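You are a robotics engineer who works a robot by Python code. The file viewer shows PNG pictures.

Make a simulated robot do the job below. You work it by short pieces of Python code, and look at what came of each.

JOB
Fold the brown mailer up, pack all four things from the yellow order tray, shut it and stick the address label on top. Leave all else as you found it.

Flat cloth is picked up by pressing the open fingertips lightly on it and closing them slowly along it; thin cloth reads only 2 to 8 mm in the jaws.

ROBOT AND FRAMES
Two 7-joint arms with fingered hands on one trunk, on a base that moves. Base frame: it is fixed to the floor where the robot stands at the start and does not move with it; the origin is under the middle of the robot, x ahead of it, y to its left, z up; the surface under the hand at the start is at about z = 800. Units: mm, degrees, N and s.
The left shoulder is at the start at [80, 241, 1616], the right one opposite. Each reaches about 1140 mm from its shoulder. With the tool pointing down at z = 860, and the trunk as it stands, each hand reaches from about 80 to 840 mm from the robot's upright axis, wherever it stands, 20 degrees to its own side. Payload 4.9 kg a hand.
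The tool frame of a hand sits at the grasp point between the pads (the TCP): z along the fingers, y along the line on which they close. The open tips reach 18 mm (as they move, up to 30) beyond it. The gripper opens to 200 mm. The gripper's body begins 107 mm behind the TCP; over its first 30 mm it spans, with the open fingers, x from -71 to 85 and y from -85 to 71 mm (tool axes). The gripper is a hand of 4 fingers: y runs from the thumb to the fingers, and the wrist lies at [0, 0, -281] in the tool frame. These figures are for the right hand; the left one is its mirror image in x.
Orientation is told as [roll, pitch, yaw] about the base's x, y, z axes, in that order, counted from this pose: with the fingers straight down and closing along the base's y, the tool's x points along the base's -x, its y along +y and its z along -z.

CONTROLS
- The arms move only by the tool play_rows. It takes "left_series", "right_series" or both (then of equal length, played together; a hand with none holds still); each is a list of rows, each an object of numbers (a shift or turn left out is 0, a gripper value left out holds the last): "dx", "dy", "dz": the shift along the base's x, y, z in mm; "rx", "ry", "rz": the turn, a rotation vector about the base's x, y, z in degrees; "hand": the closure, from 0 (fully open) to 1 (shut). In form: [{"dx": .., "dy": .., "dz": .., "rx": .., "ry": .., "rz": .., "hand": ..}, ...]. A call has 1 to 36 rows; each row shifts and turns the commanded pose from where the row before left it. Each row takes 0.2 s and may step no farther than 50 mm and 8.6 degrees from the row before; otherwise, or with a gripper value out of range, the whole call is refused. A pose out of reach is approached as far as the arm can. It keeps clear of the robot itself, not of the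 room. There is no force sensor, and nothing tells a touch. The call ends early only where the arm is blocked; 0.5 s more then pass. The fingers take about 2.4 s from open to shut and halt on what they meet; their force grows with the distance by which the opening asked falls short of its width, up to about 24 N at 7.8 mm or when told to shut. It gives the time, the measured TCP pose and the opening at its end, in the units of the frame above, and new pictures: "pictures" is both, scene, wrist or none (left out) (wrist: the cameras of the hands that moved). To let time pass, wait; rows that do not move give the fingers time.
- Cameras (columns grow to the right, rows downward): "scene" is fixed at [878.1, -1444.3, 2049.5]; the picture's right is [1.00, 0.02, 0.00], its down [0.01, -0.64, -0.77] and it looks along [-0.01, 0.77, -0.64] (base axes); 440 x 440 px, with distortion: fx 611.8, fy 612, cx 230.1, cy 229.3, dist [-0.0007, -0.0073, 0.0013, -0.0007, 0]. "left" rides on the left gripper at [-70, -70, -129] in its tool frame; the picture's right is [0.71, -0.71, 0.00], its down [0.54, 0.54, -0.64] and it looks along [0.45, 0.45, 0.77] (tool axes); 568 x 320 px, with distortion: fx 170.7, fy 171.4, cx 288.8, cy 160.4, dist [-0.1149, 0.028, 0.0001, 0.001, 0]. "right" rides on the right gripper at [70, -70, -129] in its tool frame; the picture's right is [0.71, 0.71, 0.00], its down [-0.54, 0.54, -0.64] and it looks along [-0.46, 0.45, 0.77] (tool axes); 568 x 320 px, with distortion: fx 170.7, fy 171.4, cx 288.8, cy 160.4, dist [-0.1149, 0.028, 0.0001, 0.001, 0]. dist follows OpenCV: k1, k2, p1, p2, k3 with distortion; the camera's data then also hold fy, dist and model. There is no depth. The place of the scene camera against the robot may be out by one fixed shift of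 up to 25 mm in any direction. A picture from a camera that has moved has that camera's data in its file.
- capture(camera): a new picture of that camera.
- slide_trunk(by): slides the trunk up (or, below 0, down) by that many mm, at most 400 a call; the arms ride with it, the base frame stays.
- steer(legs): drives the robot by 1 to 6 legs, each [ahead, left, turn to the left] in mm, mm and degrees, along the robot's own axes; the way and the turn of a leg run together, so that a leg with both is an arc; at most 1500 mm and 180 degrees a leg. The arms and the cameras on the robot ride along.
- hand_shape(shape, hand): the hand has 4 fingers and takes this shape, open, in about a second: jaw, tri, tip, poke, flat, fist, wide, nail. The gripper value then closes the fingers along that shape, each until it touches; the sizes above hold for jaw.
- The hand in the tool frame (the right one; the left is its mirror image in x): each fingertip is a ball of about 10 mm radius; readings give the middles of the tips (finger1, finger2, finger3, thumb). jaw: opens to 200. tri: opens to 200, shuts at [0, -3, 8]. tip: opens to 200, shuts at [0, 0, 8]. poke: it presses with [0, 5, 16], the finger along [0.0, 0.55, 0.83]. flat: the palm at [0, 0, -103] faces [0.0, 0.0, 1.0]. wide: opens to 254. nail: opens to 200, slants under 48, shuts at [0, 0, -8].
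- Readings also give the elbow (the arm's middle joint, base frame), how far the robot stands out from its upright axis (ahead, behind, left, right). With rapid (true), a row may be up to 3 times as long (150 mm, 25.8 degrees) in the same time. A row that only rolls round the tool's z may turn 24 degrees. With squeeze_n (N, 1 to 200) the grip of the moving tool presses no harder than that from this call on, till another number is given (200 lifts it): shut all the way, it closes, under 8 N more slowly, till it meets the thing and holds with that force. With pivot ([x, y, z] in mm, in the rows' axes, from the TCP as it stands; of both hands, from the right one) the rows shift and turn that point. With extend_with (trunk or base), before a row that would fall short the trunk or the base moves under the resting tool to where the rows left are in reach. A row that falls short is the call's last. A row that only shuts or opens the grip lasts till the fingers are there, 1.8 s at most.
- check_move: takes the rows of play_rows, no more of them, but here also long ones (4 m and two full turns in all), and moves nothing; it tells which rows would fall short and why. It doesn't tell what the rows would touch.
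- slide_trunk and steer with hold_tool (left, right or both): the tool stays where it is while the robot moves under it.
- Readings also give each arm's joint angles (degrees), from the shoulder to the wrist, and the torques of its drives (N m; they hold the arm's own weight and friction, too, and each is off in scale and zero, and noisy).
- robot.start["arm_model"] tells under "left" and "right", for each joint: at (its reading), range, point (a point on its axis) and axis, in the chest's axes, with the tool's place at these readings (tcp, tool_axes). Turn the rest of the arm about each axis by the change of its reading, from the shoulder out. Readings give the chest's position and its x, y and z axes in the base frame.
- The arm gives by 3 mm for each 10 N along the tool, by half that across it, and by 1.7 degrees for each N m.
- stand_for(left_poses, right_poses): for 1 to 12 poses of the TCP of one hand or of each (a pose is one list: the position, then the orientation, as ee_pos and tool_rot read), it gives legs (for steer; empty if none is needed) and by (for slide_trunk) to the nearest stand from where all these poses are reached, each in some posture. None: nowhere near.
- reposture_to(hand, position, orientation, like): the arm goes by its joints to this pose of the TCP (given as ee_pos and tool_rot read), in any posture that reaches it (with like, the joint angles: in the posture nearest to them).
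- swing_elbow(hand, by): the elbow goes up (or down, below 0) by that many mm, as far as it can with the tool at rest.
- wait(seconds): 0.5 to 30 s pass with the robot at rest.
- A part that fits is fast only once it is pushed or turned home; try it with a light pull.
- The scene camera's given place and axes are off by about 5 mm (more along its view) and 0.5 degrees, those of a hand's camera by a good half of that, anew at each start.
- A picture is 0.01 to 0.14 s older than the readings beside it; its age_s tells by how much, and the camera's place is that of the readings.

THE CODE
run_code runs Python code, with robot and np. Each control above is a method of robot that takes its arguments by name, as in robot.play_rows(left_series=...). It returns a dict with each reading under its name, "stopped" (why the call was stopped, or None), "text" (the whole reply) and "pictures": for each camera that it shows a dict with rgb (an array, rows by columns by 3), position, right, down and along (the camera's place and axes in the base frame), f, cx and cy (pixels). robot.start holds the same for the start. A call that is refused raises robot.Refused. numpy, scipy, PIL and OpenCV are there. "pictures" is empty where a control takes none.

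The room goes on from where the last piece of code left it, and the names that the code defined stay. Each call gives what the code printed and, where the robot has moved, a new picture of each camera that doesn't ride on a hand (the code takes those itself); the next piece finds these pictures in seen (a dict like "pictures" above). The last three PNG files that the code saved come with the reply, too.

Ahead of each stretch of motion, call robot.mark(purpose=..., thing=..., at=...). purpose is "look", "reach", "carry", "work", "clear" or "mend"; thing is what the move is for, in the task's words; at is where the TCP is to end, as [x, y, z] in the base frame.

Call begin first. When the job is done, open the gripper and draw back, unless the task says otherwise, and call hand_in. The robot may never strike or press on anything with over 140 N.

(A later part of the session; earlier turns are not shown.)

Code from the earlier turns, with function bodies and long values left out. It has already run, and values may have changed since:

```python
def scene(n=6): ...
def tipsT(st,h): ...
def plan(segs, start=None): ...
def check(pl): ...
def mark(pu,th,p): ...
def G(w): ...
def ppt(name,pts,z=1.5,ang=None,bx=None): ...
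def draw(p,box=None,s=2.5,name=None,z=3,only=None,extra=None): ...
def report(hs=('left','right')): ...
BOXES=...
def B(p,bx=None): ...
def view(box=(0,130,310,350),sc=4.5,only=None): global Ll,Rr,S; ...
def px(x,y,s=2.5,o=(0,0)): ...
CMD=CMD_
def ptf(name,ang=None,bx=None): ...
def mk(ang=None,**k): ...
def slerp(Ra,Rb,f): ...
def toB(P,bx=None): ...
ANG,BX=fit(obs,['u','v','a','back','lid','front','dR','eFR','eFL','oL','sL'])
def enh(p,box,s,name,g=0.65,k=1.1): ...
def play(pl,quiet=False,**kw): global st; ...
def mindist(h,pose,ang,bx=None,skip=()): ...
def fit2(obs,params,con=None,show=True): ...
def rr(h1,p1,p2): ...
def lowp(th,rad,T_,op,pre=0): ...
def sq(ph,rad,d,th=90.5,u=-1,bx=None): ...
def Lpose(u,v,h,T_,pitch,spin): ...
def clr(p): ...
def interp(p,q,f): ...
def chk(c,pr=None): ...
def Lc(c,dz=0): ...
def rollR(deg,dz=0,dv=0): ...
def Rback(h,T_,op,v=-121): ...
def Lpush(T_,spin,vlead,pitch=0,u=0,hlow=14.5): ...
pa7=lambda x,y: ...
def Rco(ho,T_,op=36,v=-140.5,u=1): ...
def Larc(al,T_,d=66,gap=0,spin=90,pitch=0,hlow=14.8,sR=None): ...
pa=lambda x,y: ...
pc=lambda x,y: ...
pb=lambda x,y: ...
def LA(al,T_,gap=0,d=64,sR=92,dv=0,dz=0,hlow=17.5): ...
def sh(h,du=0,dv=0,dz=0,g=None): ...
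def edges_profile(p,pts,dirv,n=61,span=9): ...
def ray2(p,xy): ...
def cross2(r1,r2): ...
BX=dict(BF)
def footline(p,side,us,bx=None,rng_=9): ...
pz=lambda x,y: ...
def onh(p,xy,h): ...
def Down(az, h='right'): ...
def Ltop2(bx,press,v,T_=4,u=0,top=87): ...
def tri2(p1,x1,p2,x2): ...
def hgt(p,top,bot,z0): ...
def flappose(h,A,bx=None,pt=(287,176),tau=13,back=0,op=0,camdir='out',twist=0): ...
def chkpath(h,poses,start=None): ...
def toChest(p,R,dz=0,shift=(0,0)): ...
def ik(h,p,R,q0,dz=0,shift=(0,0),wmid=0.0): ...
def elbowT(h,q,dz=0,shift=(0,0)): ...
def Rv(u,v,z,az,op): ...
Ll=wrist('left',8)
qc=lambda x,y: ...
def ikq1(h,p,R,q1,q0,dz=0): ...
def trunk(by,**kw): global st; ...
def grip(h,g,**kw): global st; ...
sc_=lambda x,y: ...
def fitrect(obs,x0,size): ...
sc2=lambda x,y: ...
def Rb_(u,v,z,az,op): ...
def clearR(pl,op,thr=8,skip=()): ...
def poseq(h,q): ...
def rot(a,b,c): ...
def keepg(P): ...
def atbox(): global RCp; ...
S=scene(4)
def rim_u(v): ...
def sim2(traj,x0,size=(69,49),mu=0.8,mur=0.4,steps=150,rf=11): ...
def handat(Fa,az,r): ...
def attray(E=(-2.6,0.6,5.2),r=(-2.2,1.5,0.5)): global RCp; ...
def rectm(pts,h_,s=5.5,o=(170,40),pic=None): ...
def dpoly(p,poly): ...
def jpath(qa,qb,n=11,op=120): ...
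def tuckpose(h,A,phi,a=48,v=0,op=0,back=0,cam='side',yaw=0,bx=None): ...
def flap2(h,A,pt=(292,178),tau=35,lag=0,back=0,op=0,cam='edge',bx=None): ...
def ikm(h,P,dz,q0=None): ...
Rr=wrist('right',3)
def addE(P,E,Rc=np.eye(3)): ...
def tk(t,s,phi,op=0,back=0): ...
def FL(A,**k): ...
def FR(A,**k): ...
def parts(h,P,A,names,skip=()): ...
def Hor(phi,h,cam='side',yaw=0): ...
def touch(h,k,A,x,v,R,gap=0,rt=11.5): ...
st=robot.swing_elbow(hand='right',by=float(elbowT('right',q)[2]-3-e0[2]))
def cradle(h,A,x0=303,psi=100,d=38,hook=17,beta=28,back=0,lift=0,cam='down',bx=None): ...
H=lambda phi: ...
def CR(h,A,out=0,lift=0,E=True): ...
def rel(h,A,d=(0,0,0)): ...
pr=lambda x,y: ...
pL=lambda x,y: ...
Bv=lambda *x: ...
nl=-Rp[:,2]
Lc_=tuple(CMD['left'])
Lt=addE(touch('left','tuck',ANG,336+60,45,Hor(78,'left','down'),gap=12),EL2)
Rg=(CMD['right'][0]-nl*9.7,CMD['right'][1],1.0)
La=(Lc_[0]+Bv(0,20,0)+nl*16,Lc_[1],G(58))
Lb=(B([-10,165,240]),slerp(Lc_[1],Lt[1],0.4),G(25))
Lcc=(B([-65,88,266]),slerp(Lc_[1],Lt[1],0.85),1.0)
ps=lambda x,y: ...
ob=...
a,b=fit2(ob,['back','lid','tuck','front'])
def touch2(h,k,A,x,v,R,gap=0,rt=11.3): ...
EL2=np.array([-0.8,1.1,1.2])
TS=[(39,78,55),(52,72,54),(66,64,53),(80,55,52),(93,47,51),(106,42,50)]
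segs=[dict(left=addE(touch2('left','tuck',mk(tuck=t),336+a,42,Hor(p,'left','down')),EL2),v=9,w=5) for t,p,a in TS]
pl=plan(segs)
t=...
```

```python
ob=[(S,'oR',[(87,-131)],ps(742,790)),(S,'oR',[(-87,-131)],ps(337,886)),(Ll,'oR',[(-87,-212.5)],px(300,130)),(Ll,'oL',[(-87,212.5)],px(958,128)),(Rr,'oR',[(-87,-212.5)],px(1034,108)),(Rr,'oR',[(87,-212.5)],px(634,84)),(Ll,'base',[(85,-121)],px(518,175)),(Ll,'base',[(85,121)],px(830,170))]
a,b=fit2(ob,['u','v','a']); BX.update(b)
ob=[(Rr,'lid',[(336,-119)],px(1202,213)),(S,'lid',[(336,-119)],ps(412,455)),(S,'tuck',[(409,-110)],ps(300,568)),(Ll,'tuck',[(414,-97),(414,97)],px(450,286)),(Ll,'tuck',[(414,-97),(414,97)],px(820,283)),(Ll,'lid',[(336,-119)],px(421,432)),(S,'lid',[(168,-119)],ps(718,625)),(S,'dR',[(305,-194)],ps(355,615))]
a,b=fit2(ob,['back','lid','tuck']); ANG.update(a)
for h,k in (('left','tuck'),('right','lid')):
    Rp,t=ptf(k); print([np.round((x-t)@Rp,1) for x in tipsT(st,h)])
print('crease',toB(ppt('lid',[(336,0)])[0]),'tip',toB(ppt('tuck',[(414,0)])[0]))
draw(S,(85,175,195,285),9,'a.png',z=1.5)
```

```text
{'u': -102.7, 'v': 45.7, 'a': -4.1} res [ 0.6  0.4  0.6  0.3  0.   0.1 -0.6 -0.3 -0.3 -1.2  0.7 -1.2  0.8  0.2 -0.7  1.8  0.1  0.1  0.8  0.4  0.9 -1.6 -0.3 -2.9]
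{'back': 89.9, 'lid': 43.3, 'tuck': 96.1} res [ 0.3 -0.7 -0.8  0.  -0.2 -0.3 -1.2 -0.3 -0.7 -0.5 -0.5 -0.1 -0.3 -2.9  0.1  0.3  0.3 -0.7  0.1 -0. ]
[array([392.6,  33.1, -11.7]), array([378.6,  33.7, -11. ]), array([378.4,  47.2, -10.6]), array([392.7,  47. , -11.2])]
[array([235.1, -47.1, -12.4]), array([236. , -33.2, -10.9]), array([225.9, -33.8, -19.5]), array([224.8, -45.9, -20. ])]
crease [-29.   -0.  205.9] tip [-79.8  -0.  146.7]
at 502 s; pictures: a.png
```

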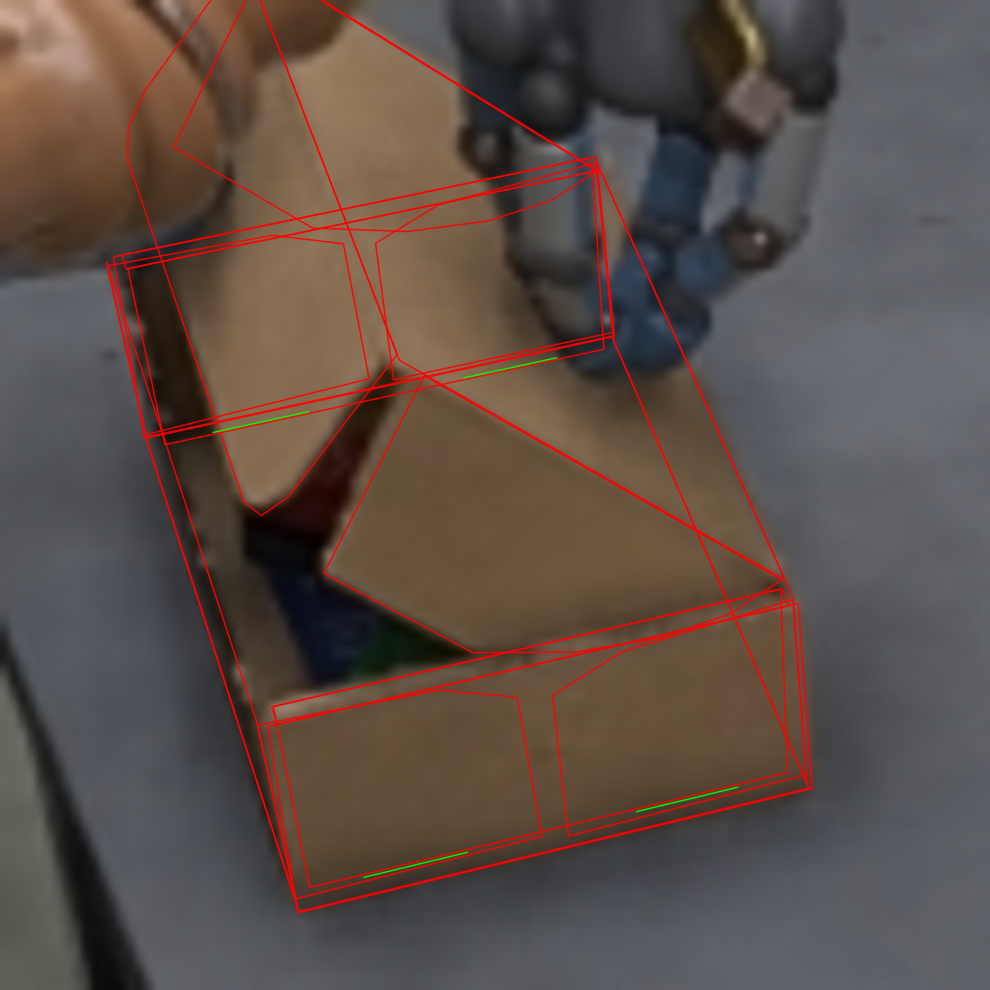

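```python
def AE(e,th): return mk(back=90,lid=90-e,tuck=th)
PL0=touch2('left','tuck',ANG,336+49.6,40,Hor(42,'left','down')); oL=CMD['left'][0]-PL0[0]
PR0=touch('right','lid',ANG,235.5,-40,Hor(98,'right')); oR=CMD['right'][0]-PR0[0]; RcR3=CMD['right'][1]@PR0[1].T
print(oL,oR)
def both(e,th,a,phi,phr,gR=0):
    A=AE(e,th); return dict(left=addE(touch2('left','tuck',A,336+a,40,Hor(phi,'left','down')),oL),right=addE(touch('right','lid',A,235.5,-40,Hor(phr,'right'),gap=gR),oR,rot(0,-1.7,0)),v=7,w=4)
segs=[both(40,101,48,43,96,-0.7),both(33,108,46,44,94,-1.2)]
pl=plan(segs); print(len(pl['left']),[rr(0,s['left'],s['right'])[0] for s in segs],mindist('left',segs[-1]['left'],AE(33,108),BX,skip=['tuck','lid']))
t=[chkpath(h,[s[h] for s in segs]) for h in ('left','right')]; print(t)
if all('every' in x for x in t):
    mark('work','mailer lid and its tuck',segs[-1]['left'][0])
    play(pl,quiet=True); report()
    ANG.update(AE(33,108))
    view((85,175,195,285),9)
```

```text
[ 0.7  2.2 -0.6] [ 0.9 -1.9  6.2]
8 [63.6, 61.5] (34.1, 'f1tip', 'front')
['every row is in reach\nleft ', 'every row is in reach\nright ']
left pos [-189.1   94.9  139.3] err [-1.3  0.8 -1. ] rot [-0.1 -0.2 -0.4] w 0.0 F [ 6.7 -0.9 -4.3] 
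   q [-0.9, -39.7, -14.7, 114.0, -24.6, -30.5, -24.5] tips [[-10.4, -1.2, 8.2], [0.1, 8.9, 9.2], [10.0, 1.7, 9.4], [-0.2, -8.4, 9.1]]
right pos [-62.4   2.9 138.9] err [-1.   2.1 -5.4] rot [ 0.   1.9 -0.5] w 0.0 F [-3.6  0.5 -3.7] 
   q [4.2, 13.3, -40.9, 85.8, 11.6, -99.0, -93.5] tips [[9.2, -0.3, 8.9], [0.2, 10.4, 9.4], [-8.5, 0.3, 9.0], [-0.4, -8.8, 9.4]]
at 504 s; pictures: scene, a.png, b.png, c.png
```

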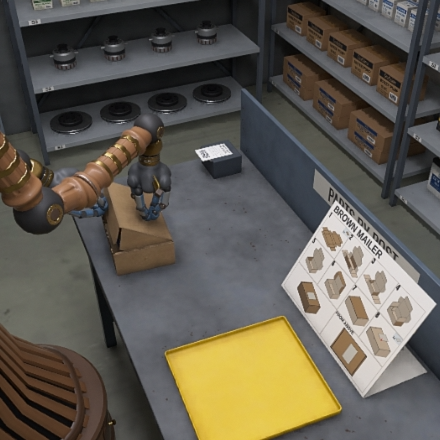

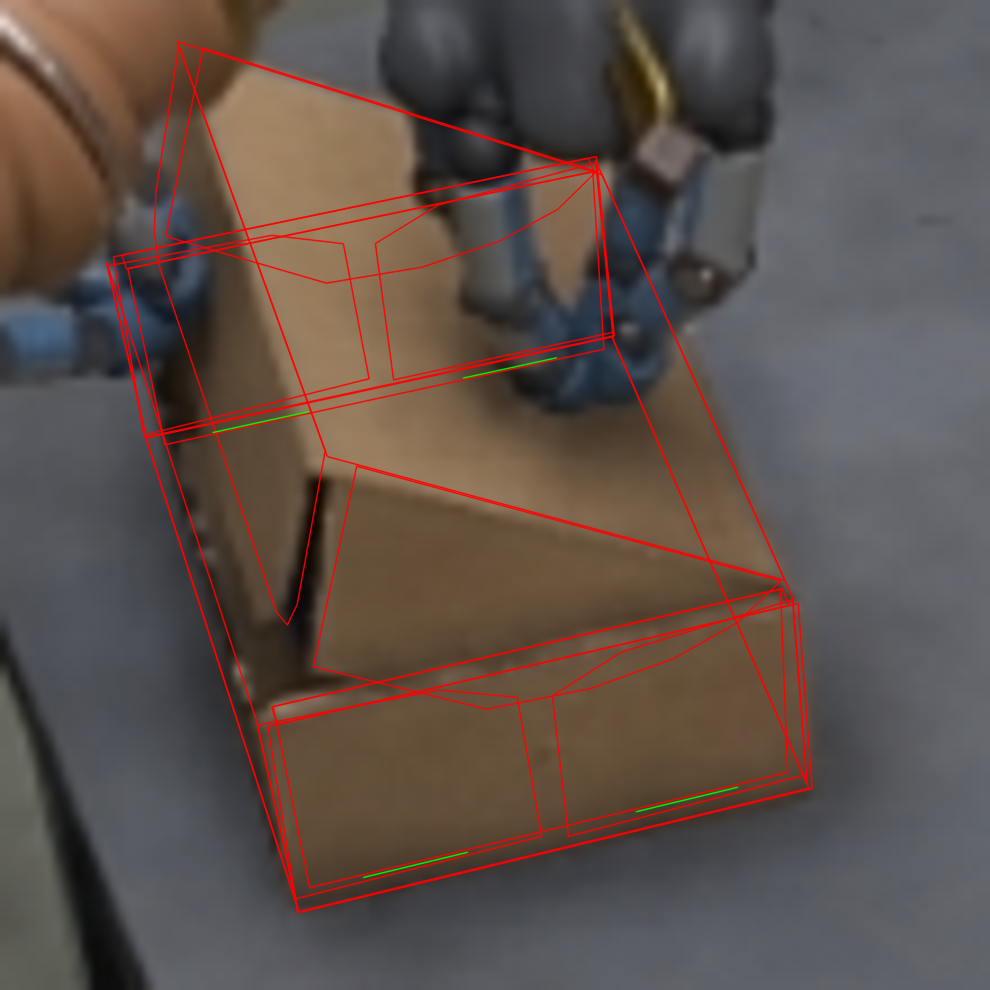

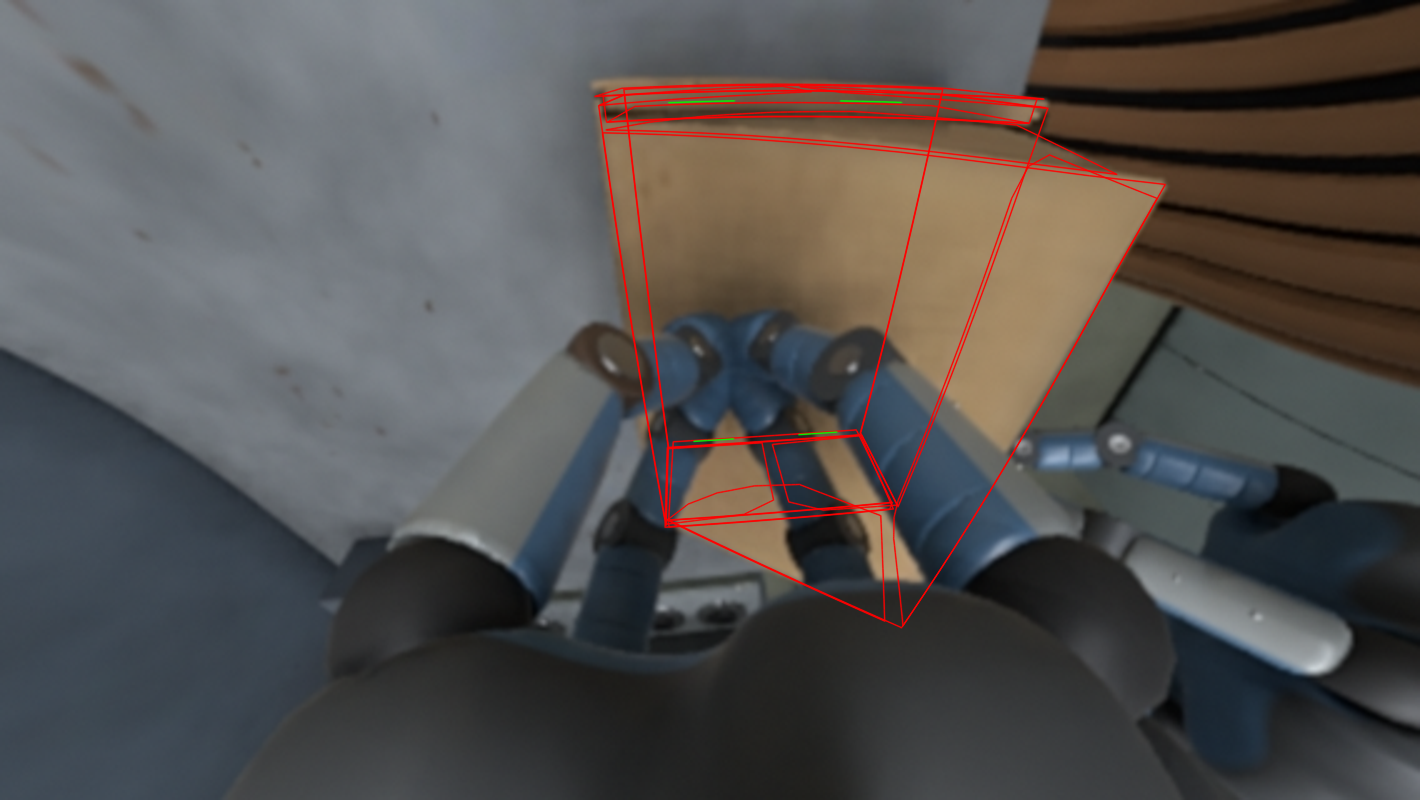

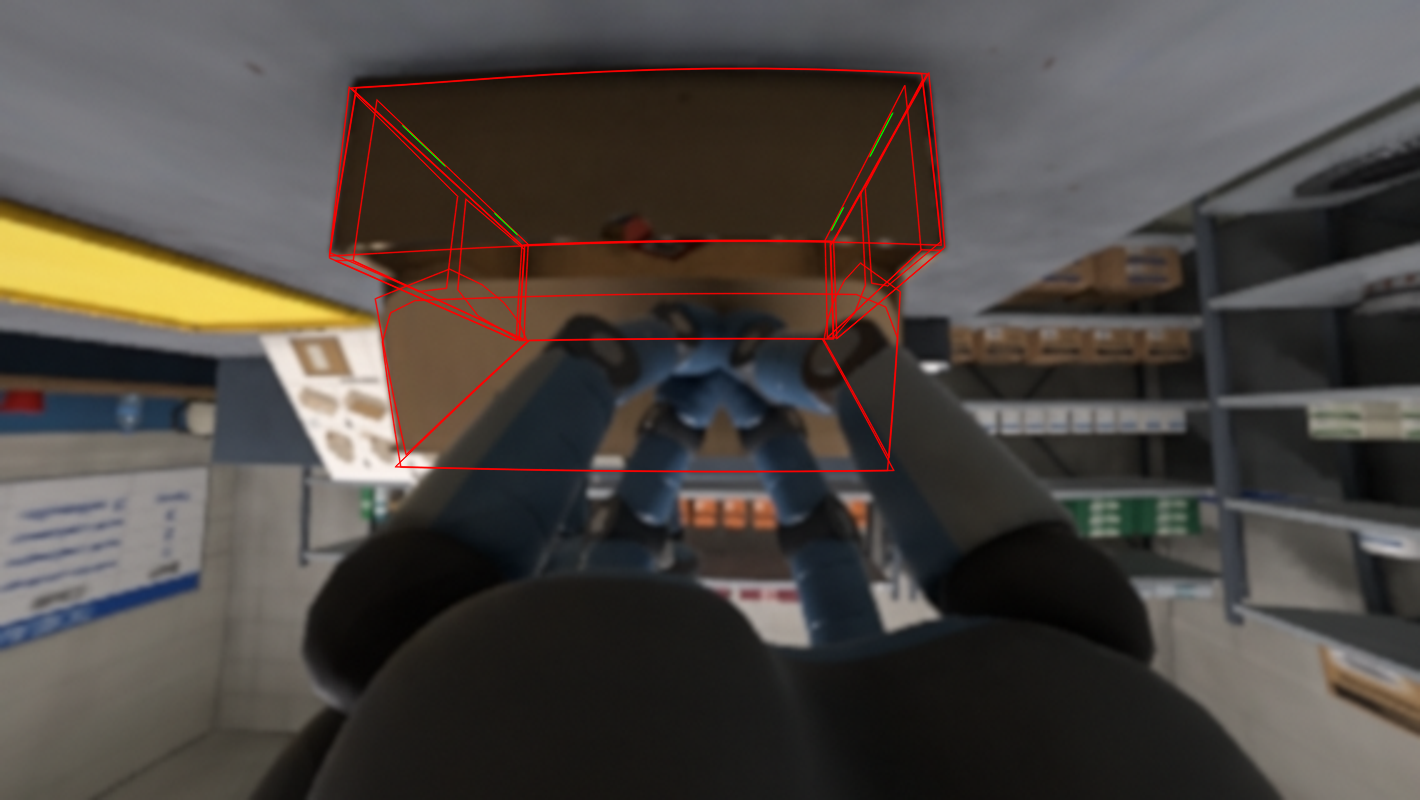

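```python
import inspect
view((60,130,310,350),4.5); report()
```

```text
left pos [-189.1   94.9  139.3] err [-1.3  0.8 -1. ] rot [-0.1 -0.2 -0.4] w 0.0 F [ 6.7 -0.9 -4.3] 
   q [-0.9, -39.7, -14.7, 114.0, -24.6, -30.5, -24.5] tips [[-10.4, -1.2, 8.2], [0.1, 8.9, 9.2], [10.0, 1.7, 9.4], [-0.2, -8.4, 9.1]]
right pos [-62.4   2.9 138.9] err [-1.   2.1 -5.4] rot [ 0.   1.9 -0.5] w 0.0 F [-3.6  0.5 -3.7] 
   q [4.2, 13.3, -40.9, 85.8, 11.6, -99.0, -93.5] tips [[9.2, -0.3, 8.9], [0.2, 10.4, 9.4], [-8.5, 0.3, 9.0], [-0.4, -8.8, 9.4]]
at 504 s; pictures: a.png, b.png, c.png
```

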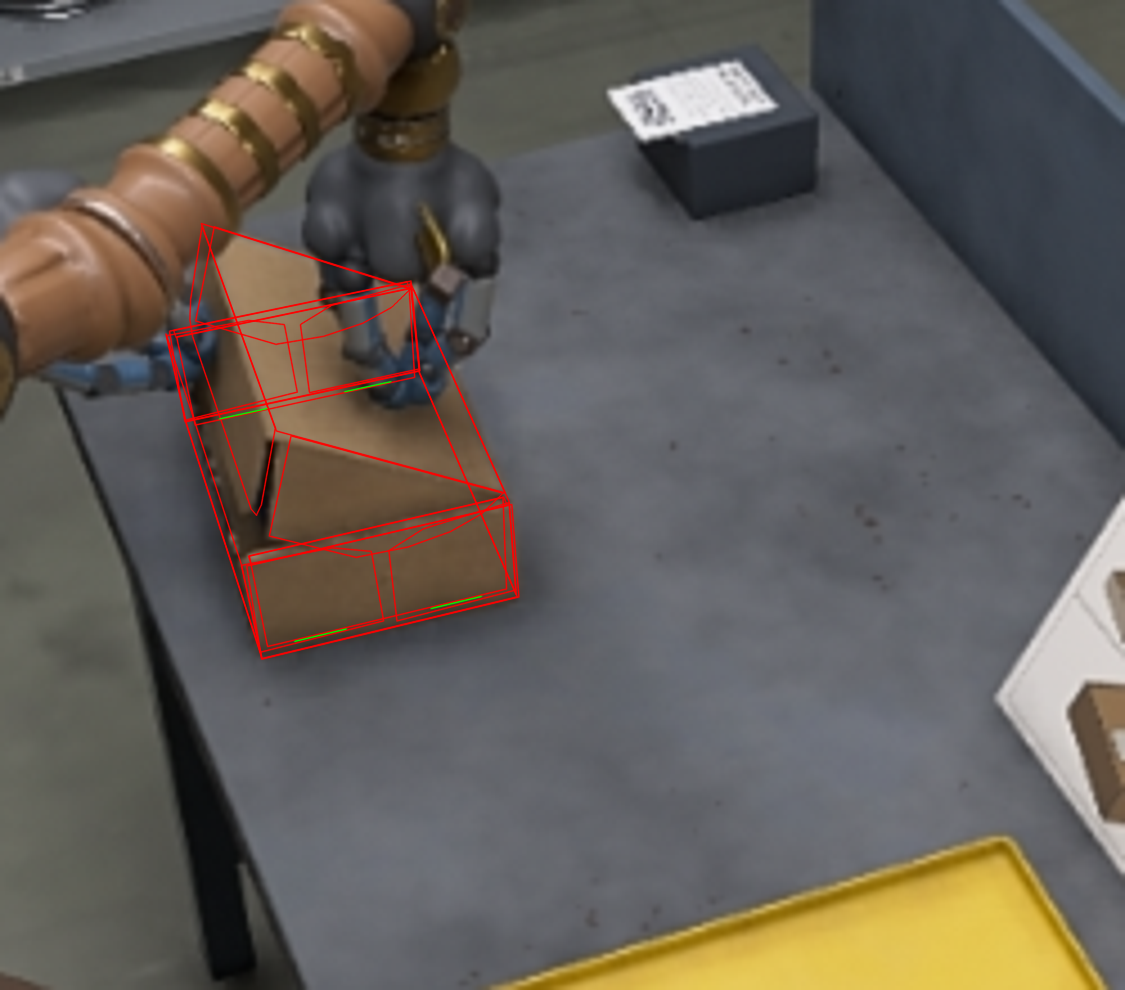

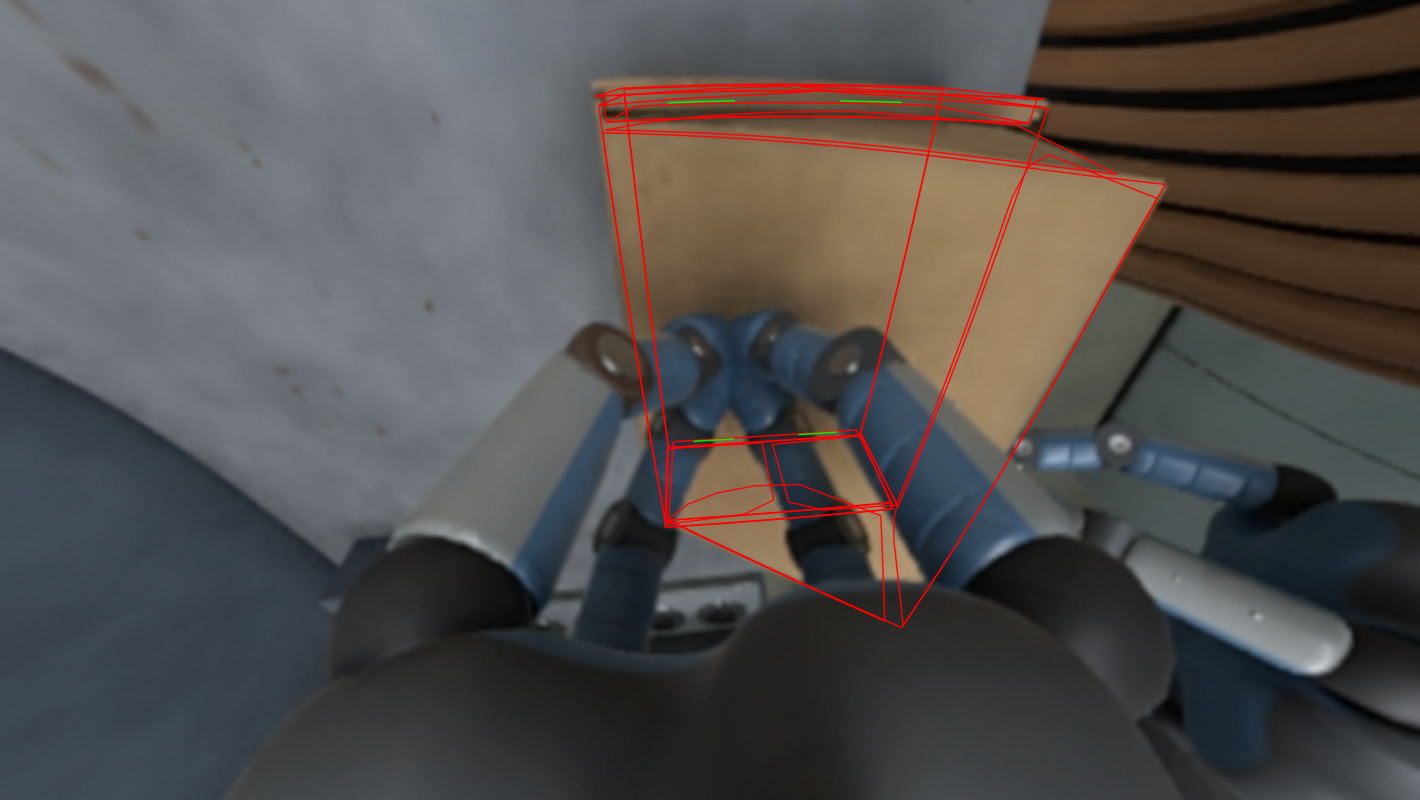

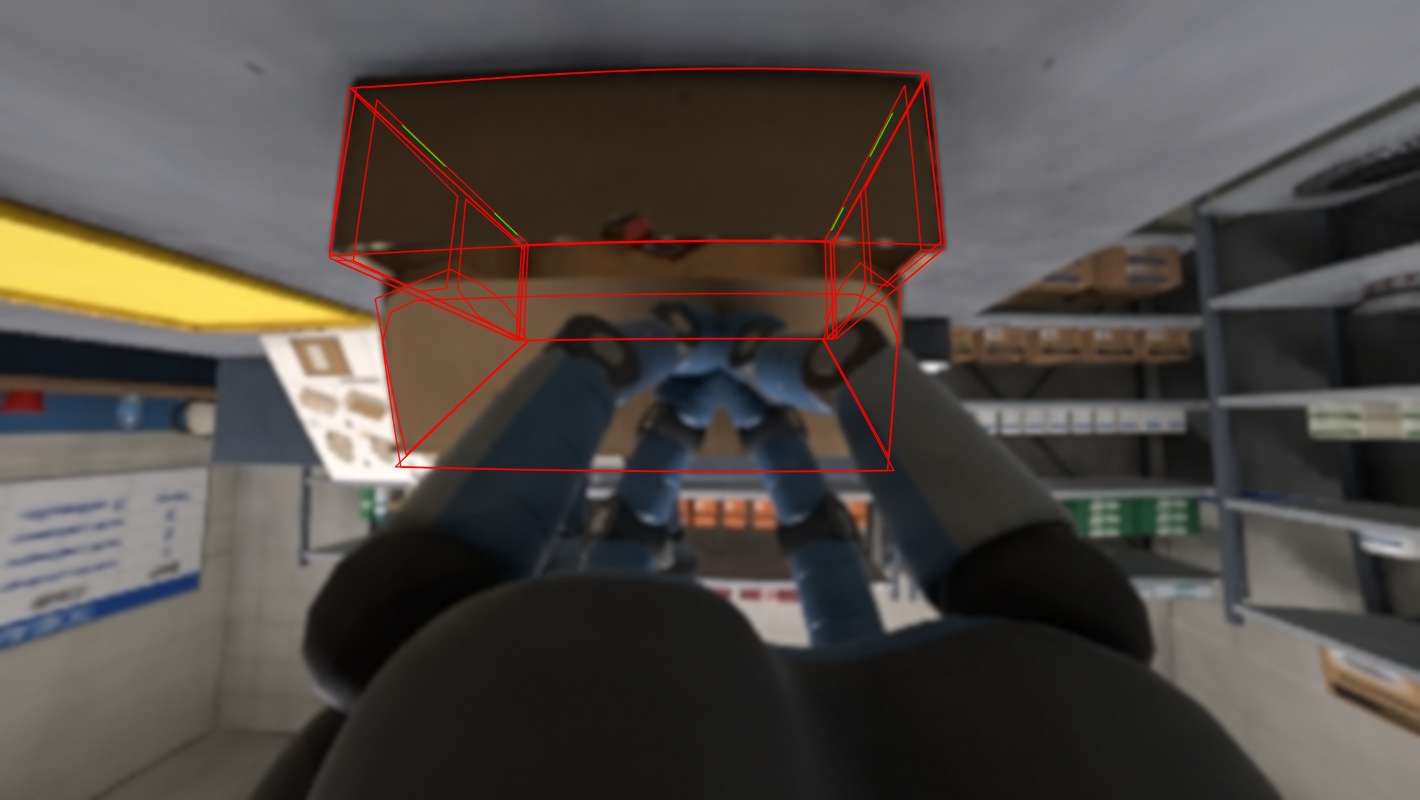

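```python
for (e,th,a,pL,pR,g) in [(33,108,46,44,94,-1.2),(27,109,43,46,92,-1.5),(24,107,38,47,91.5,-1.5),(21,105,32,48,91,-1.5)]:
    s=both(e,th,a,pL,pR,g); A=AE(e,th)
    tip=toB(ppt('tuck',[(414,0)],0,A,BX)[0]) if False else None
    Rp,t=ptf('tuck',A,BX); tip=toB(Rp@np.array([414,0,0.])+t); cr=toB(t+Rp@np.array([336,0,0.]))
    print(e,th,'tip',tip,'crease',cr,'L',toB(s['left'][0]),'R',toB(s['right'][0]),mindist('left',s['left'],A,BX,skip=('tuck','lid')),mindist('right',s['right'],A,BX,skip=('lid',)))
```

```text
33 108 tip [-76.5  -0.  100. ] crease [-56.3  -0.  175.4] L [-88.3  42.2 140.3] R [ 44.5 -41.8 144.3] (34.1, 'f1tip', 'front') (42.1, 'f11', 'dR')
27 109 tip [-76.   -0.   82.7] crease [-65.2  -0.  160. ] L [-92.3  42.2 125.3] R [ 39.5 -41.8 138.8] (19.4, 'f1tip', 'front') (44.5, 'f11', 'dR')
24 107 tip [-78.5   0.   74.6] crease [-69.   0. 152.] L [-94.8  42.2 122.1] R [ 37.4 -41.8 136. ] (16.5, 'f1tip', 'front') (45.8, 'f11', 'dR')
21 105 tip [-80.5  -0.   66.3] crease [-72.3  -0.  143.9] L [-97.   42.2 119.7] R [ 35.4 -41.8 133. ] (14.7, 'f1tip', 'front') (46.9, 'f11', 'dR')
at 504 s; pictures: none, as the robot has not moved
```

```python
s1=both(27,109,43,46,92,-1.5); s2=both(21,105,32,48,91,-1.5)
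pl=plan([s1,s2]); check(pl)
mark('work','mailer lid and tuck flap',s2['right'][0])
play(pl); ANG.update(AE(21,105)); view((60,130,310,350),4.5)
```

```text
left 5 rows: every row is in reach
left fingertips at the last pose, as now bent (base frame): [[486.0, -4.0, 907.0], [495.0, 0.0, 916.0], [492.0, 12.0, 917.0], [483.0, 8.0, 908.0]]
right 5 rows: every row is in reach
right fingertips at the last pose, as now bent (base frame): [[629.0, -37.0, 918.0], [624.0, -25.0, 918.0], [637.0, -21.0, 918.0], [641.0, -33.0, 918.0]]
left pos [-196.5   94.7  118.4] err [-0.1 -0.  -1.3] rot [-0.3  0.  -0.3] w 0.0 F [ 3.3 -0.3 -1.4] 
   q [-1.8, -38.3, -14.4, 112.6, -22.4, -34.5, -25.3] tips [[-10.4, -1.2, 8.2], [0.1, 8.9, 9.2], [10.0, 1.7, 9.4], [-0.2, -8.4, 9.1]]
right pos [-69.9   2.7 130.8] err [ 0.5  1.2 -2.2] rot [ 0.1  1.9 -0.5] w 0.0 F [-4.6  0.1 -6.6] 
   q [5.0, 10.2, -41.6, 88.0, 7.6, -96.3, -93.7] tips [[9.2, -0.3, 8.9], [0.2, 10.4, 9.4], [-8.5, 0.3, 9.0], [0.3, -10.4, 8.9]]
at 506 s; pictures: scene, a.png, b.png, c.png
```

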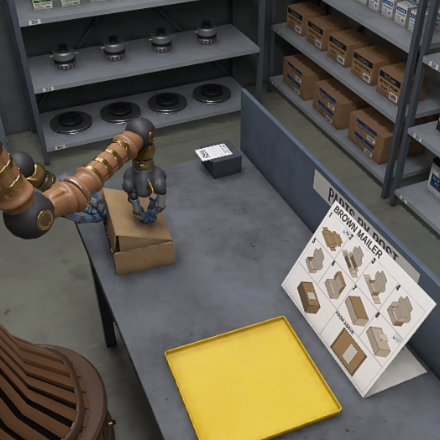

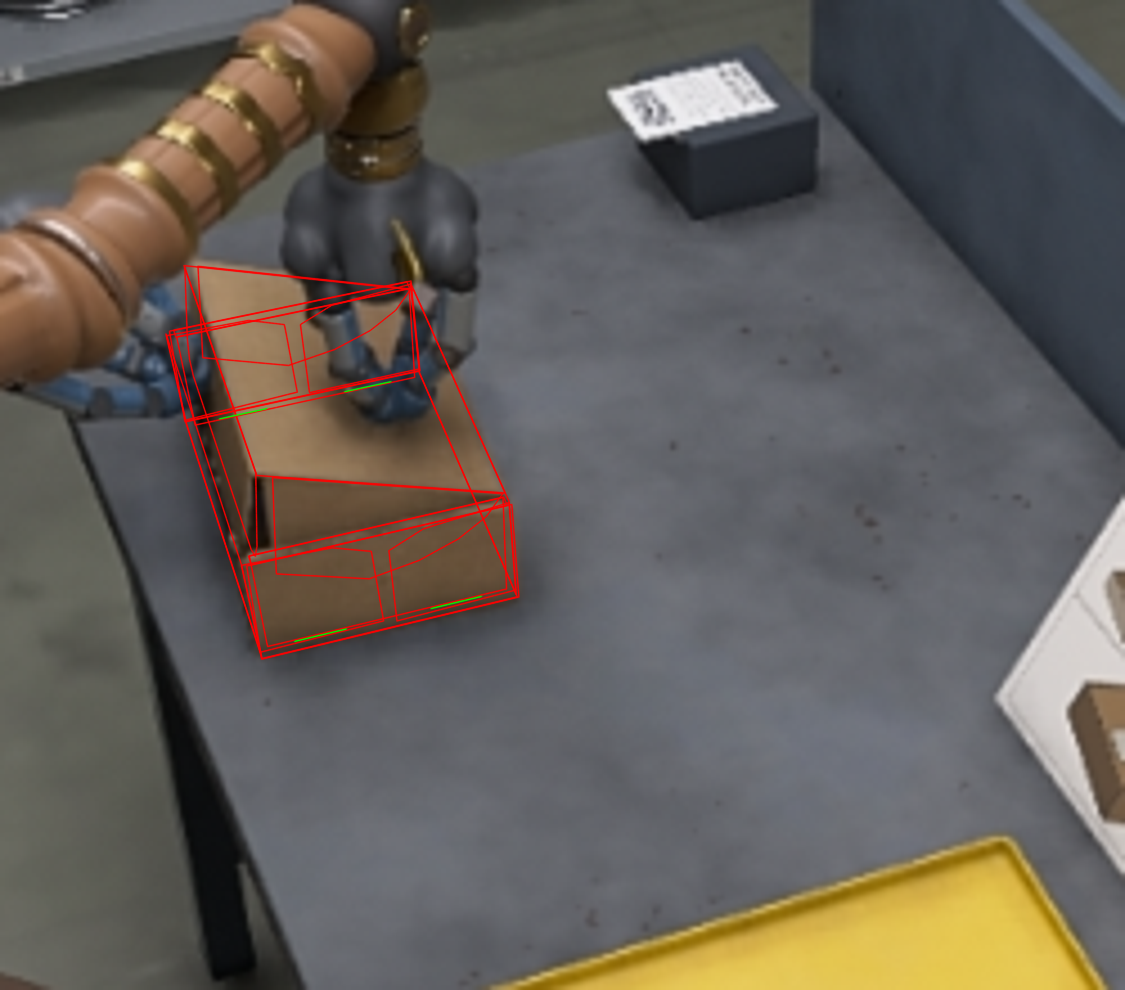

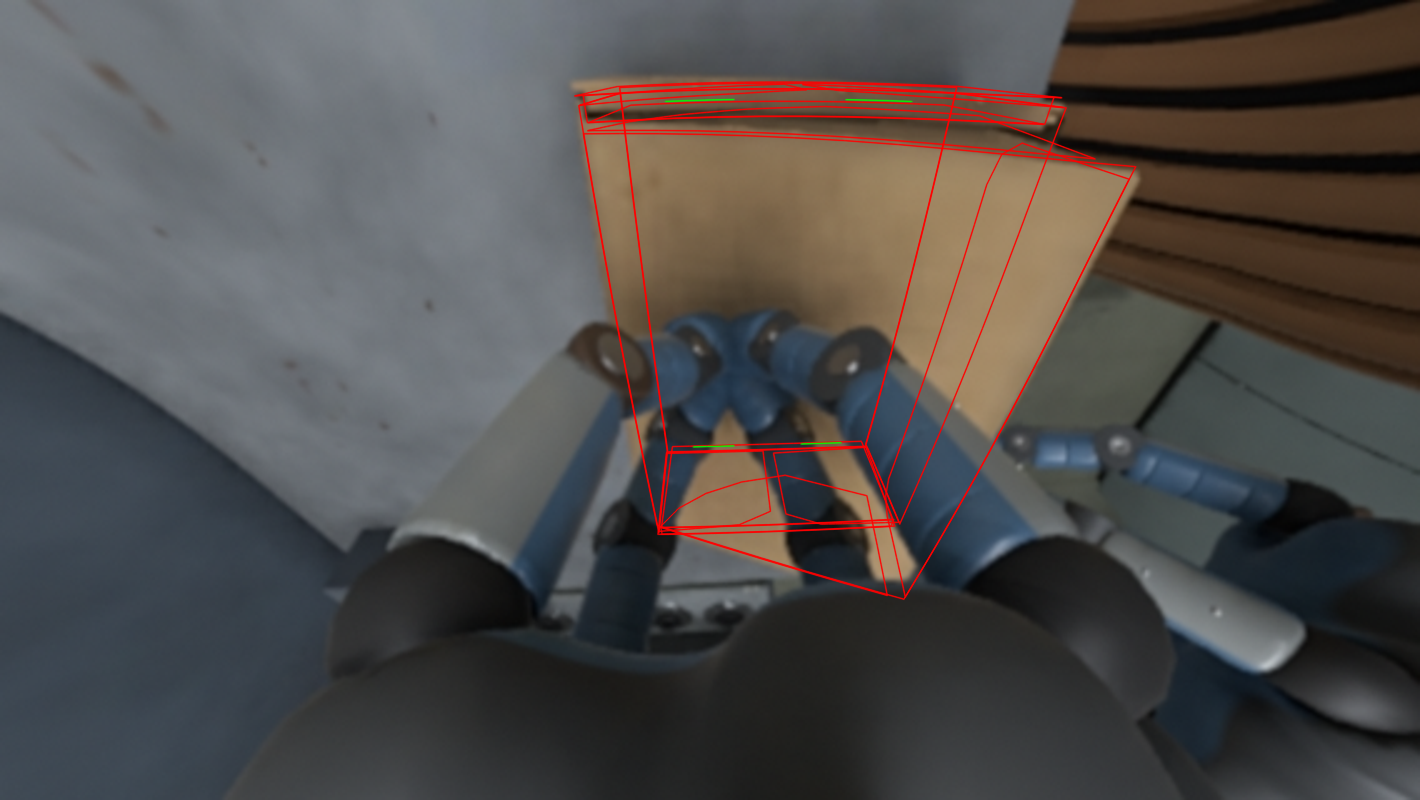

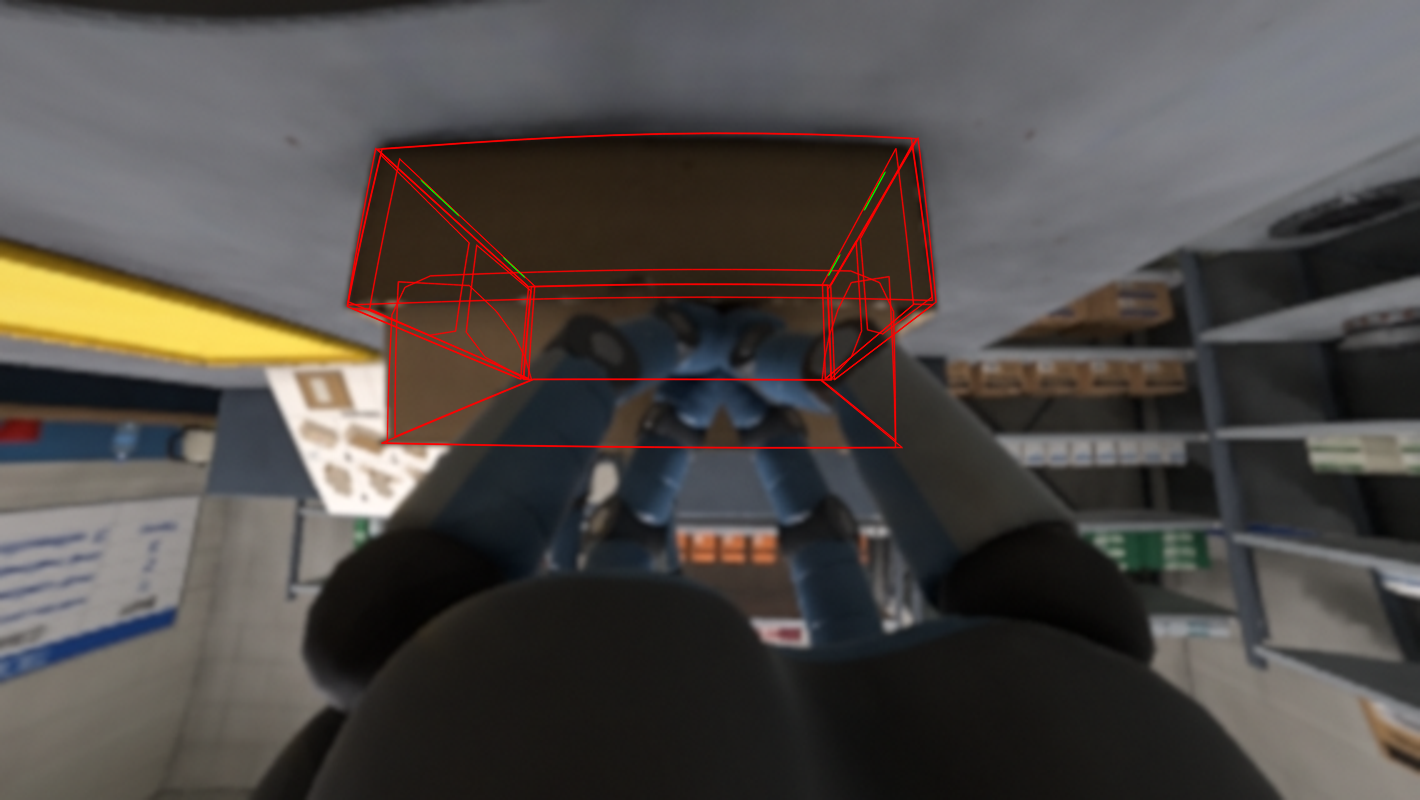

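```python
enh(S,(90,190,190,285),11,'a.png',0.7); enh(Ll,(120,40,400,200),5,'b.png',0.55); enh(Rr,(340,10,480,130),9,'c.png',0.7)
```

```text
at 506 s; pictures: a.png, b.png, c.png
```

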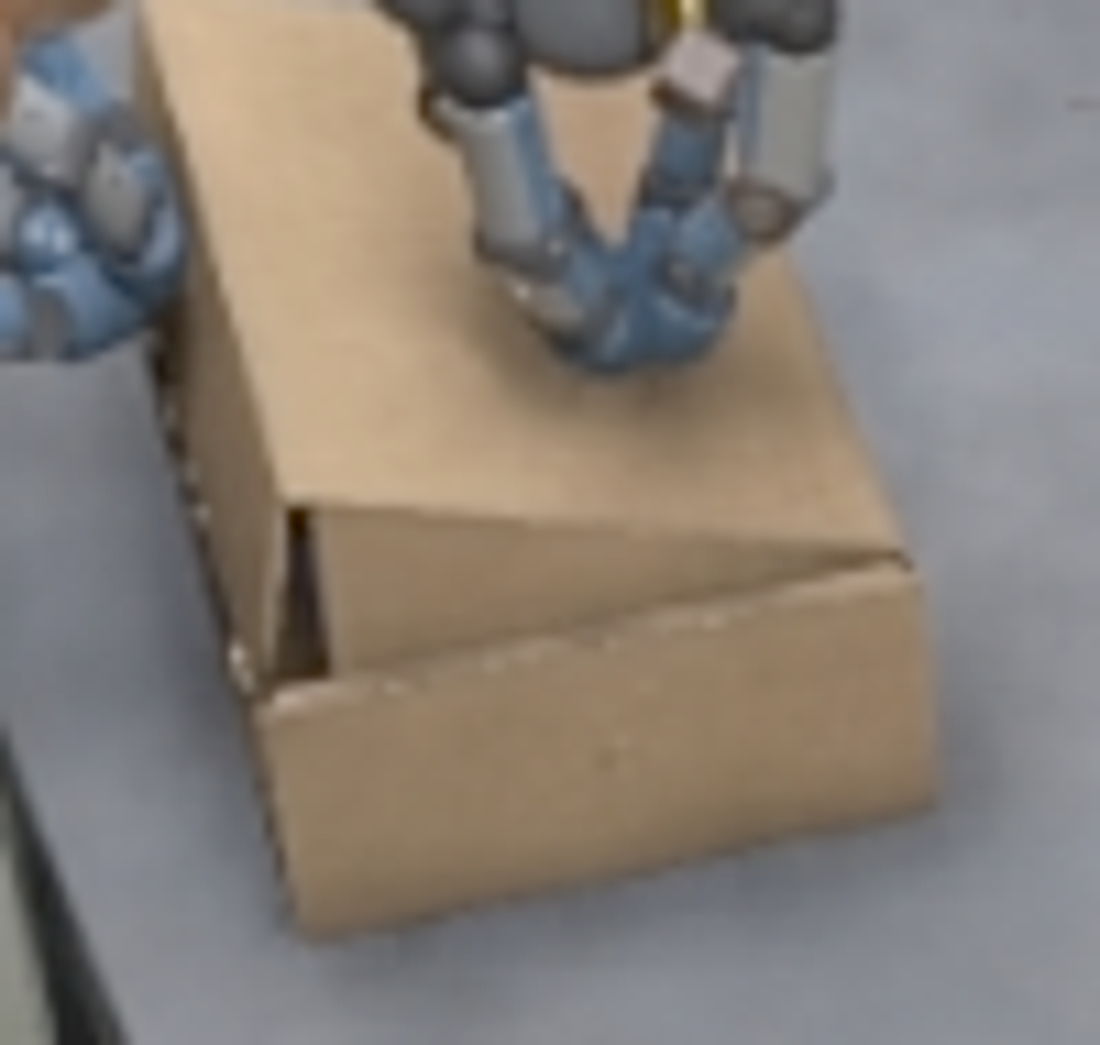

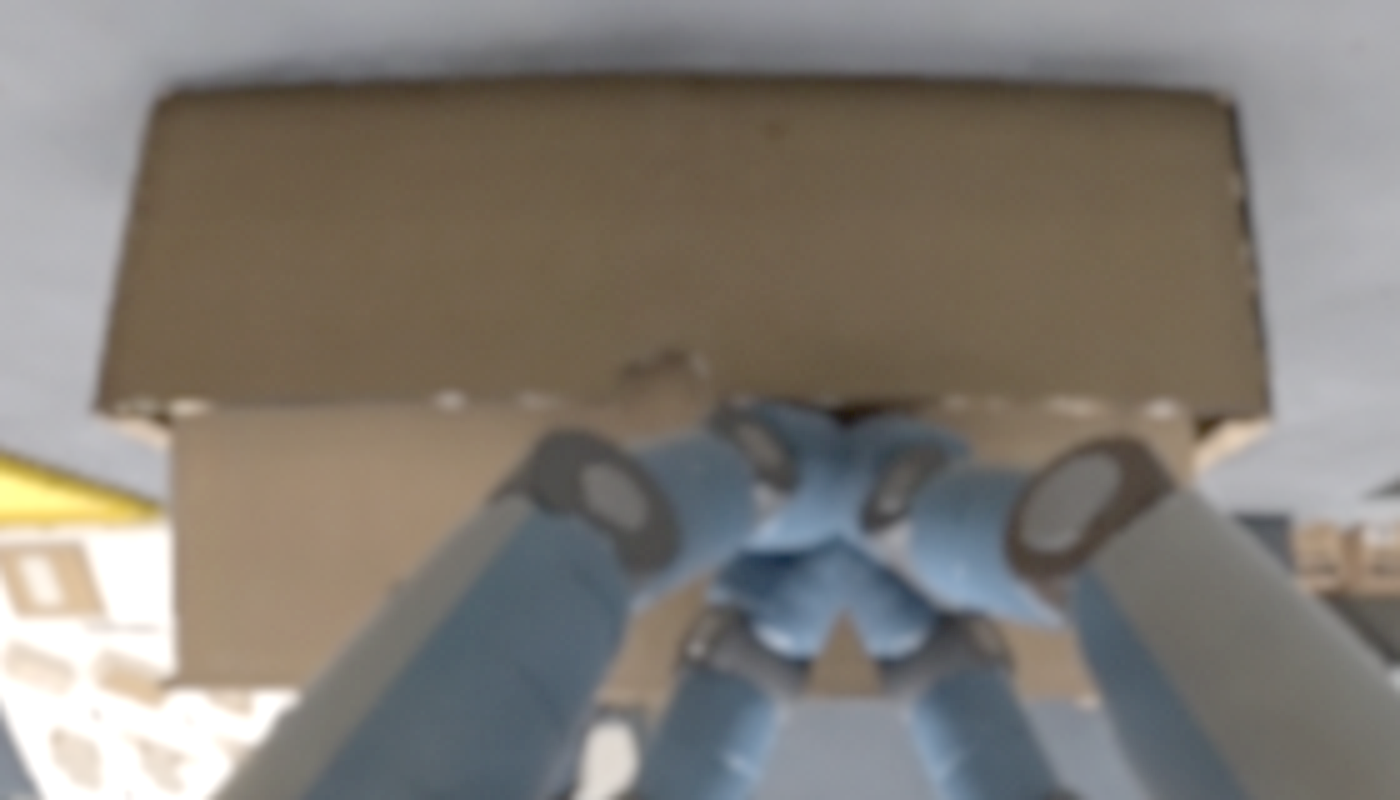

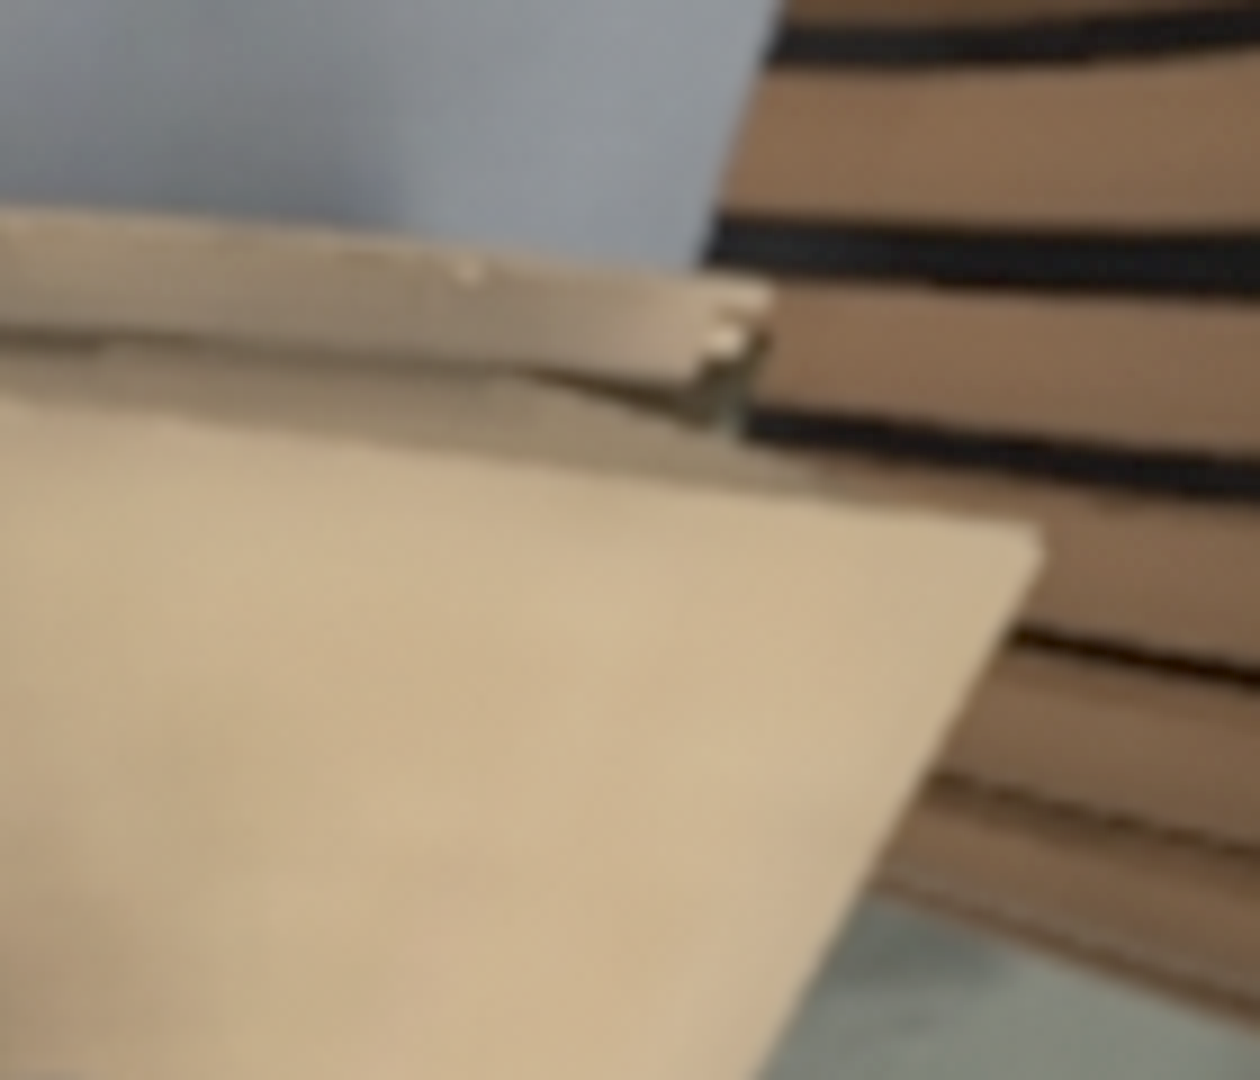

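```python
S=scene(8); enh(S,(188,134,248,184),20,'a.png',0.7)
print(BOXES)
```

```text
{'table': ([-254, -1200, -30], [420, 410, 0]), 'board': ([420, -1200, 0], [440, 410, 300]), 'disp': ([253, 263, 0], [355, 370, 72]), 'label': ([228, 280, 68], [335, 352, 74]), 'sign': ([220, -700, 0], [420, -305, 330]), 'tray': ([-174, -745, 0], [165, -405, 19]), 'black': ([-125, -497, 0], [-15, -415, 17]), 'green': ([-172, -630, 0], [-85, -532, 17])}
at 506 s; pictures: a.png
```

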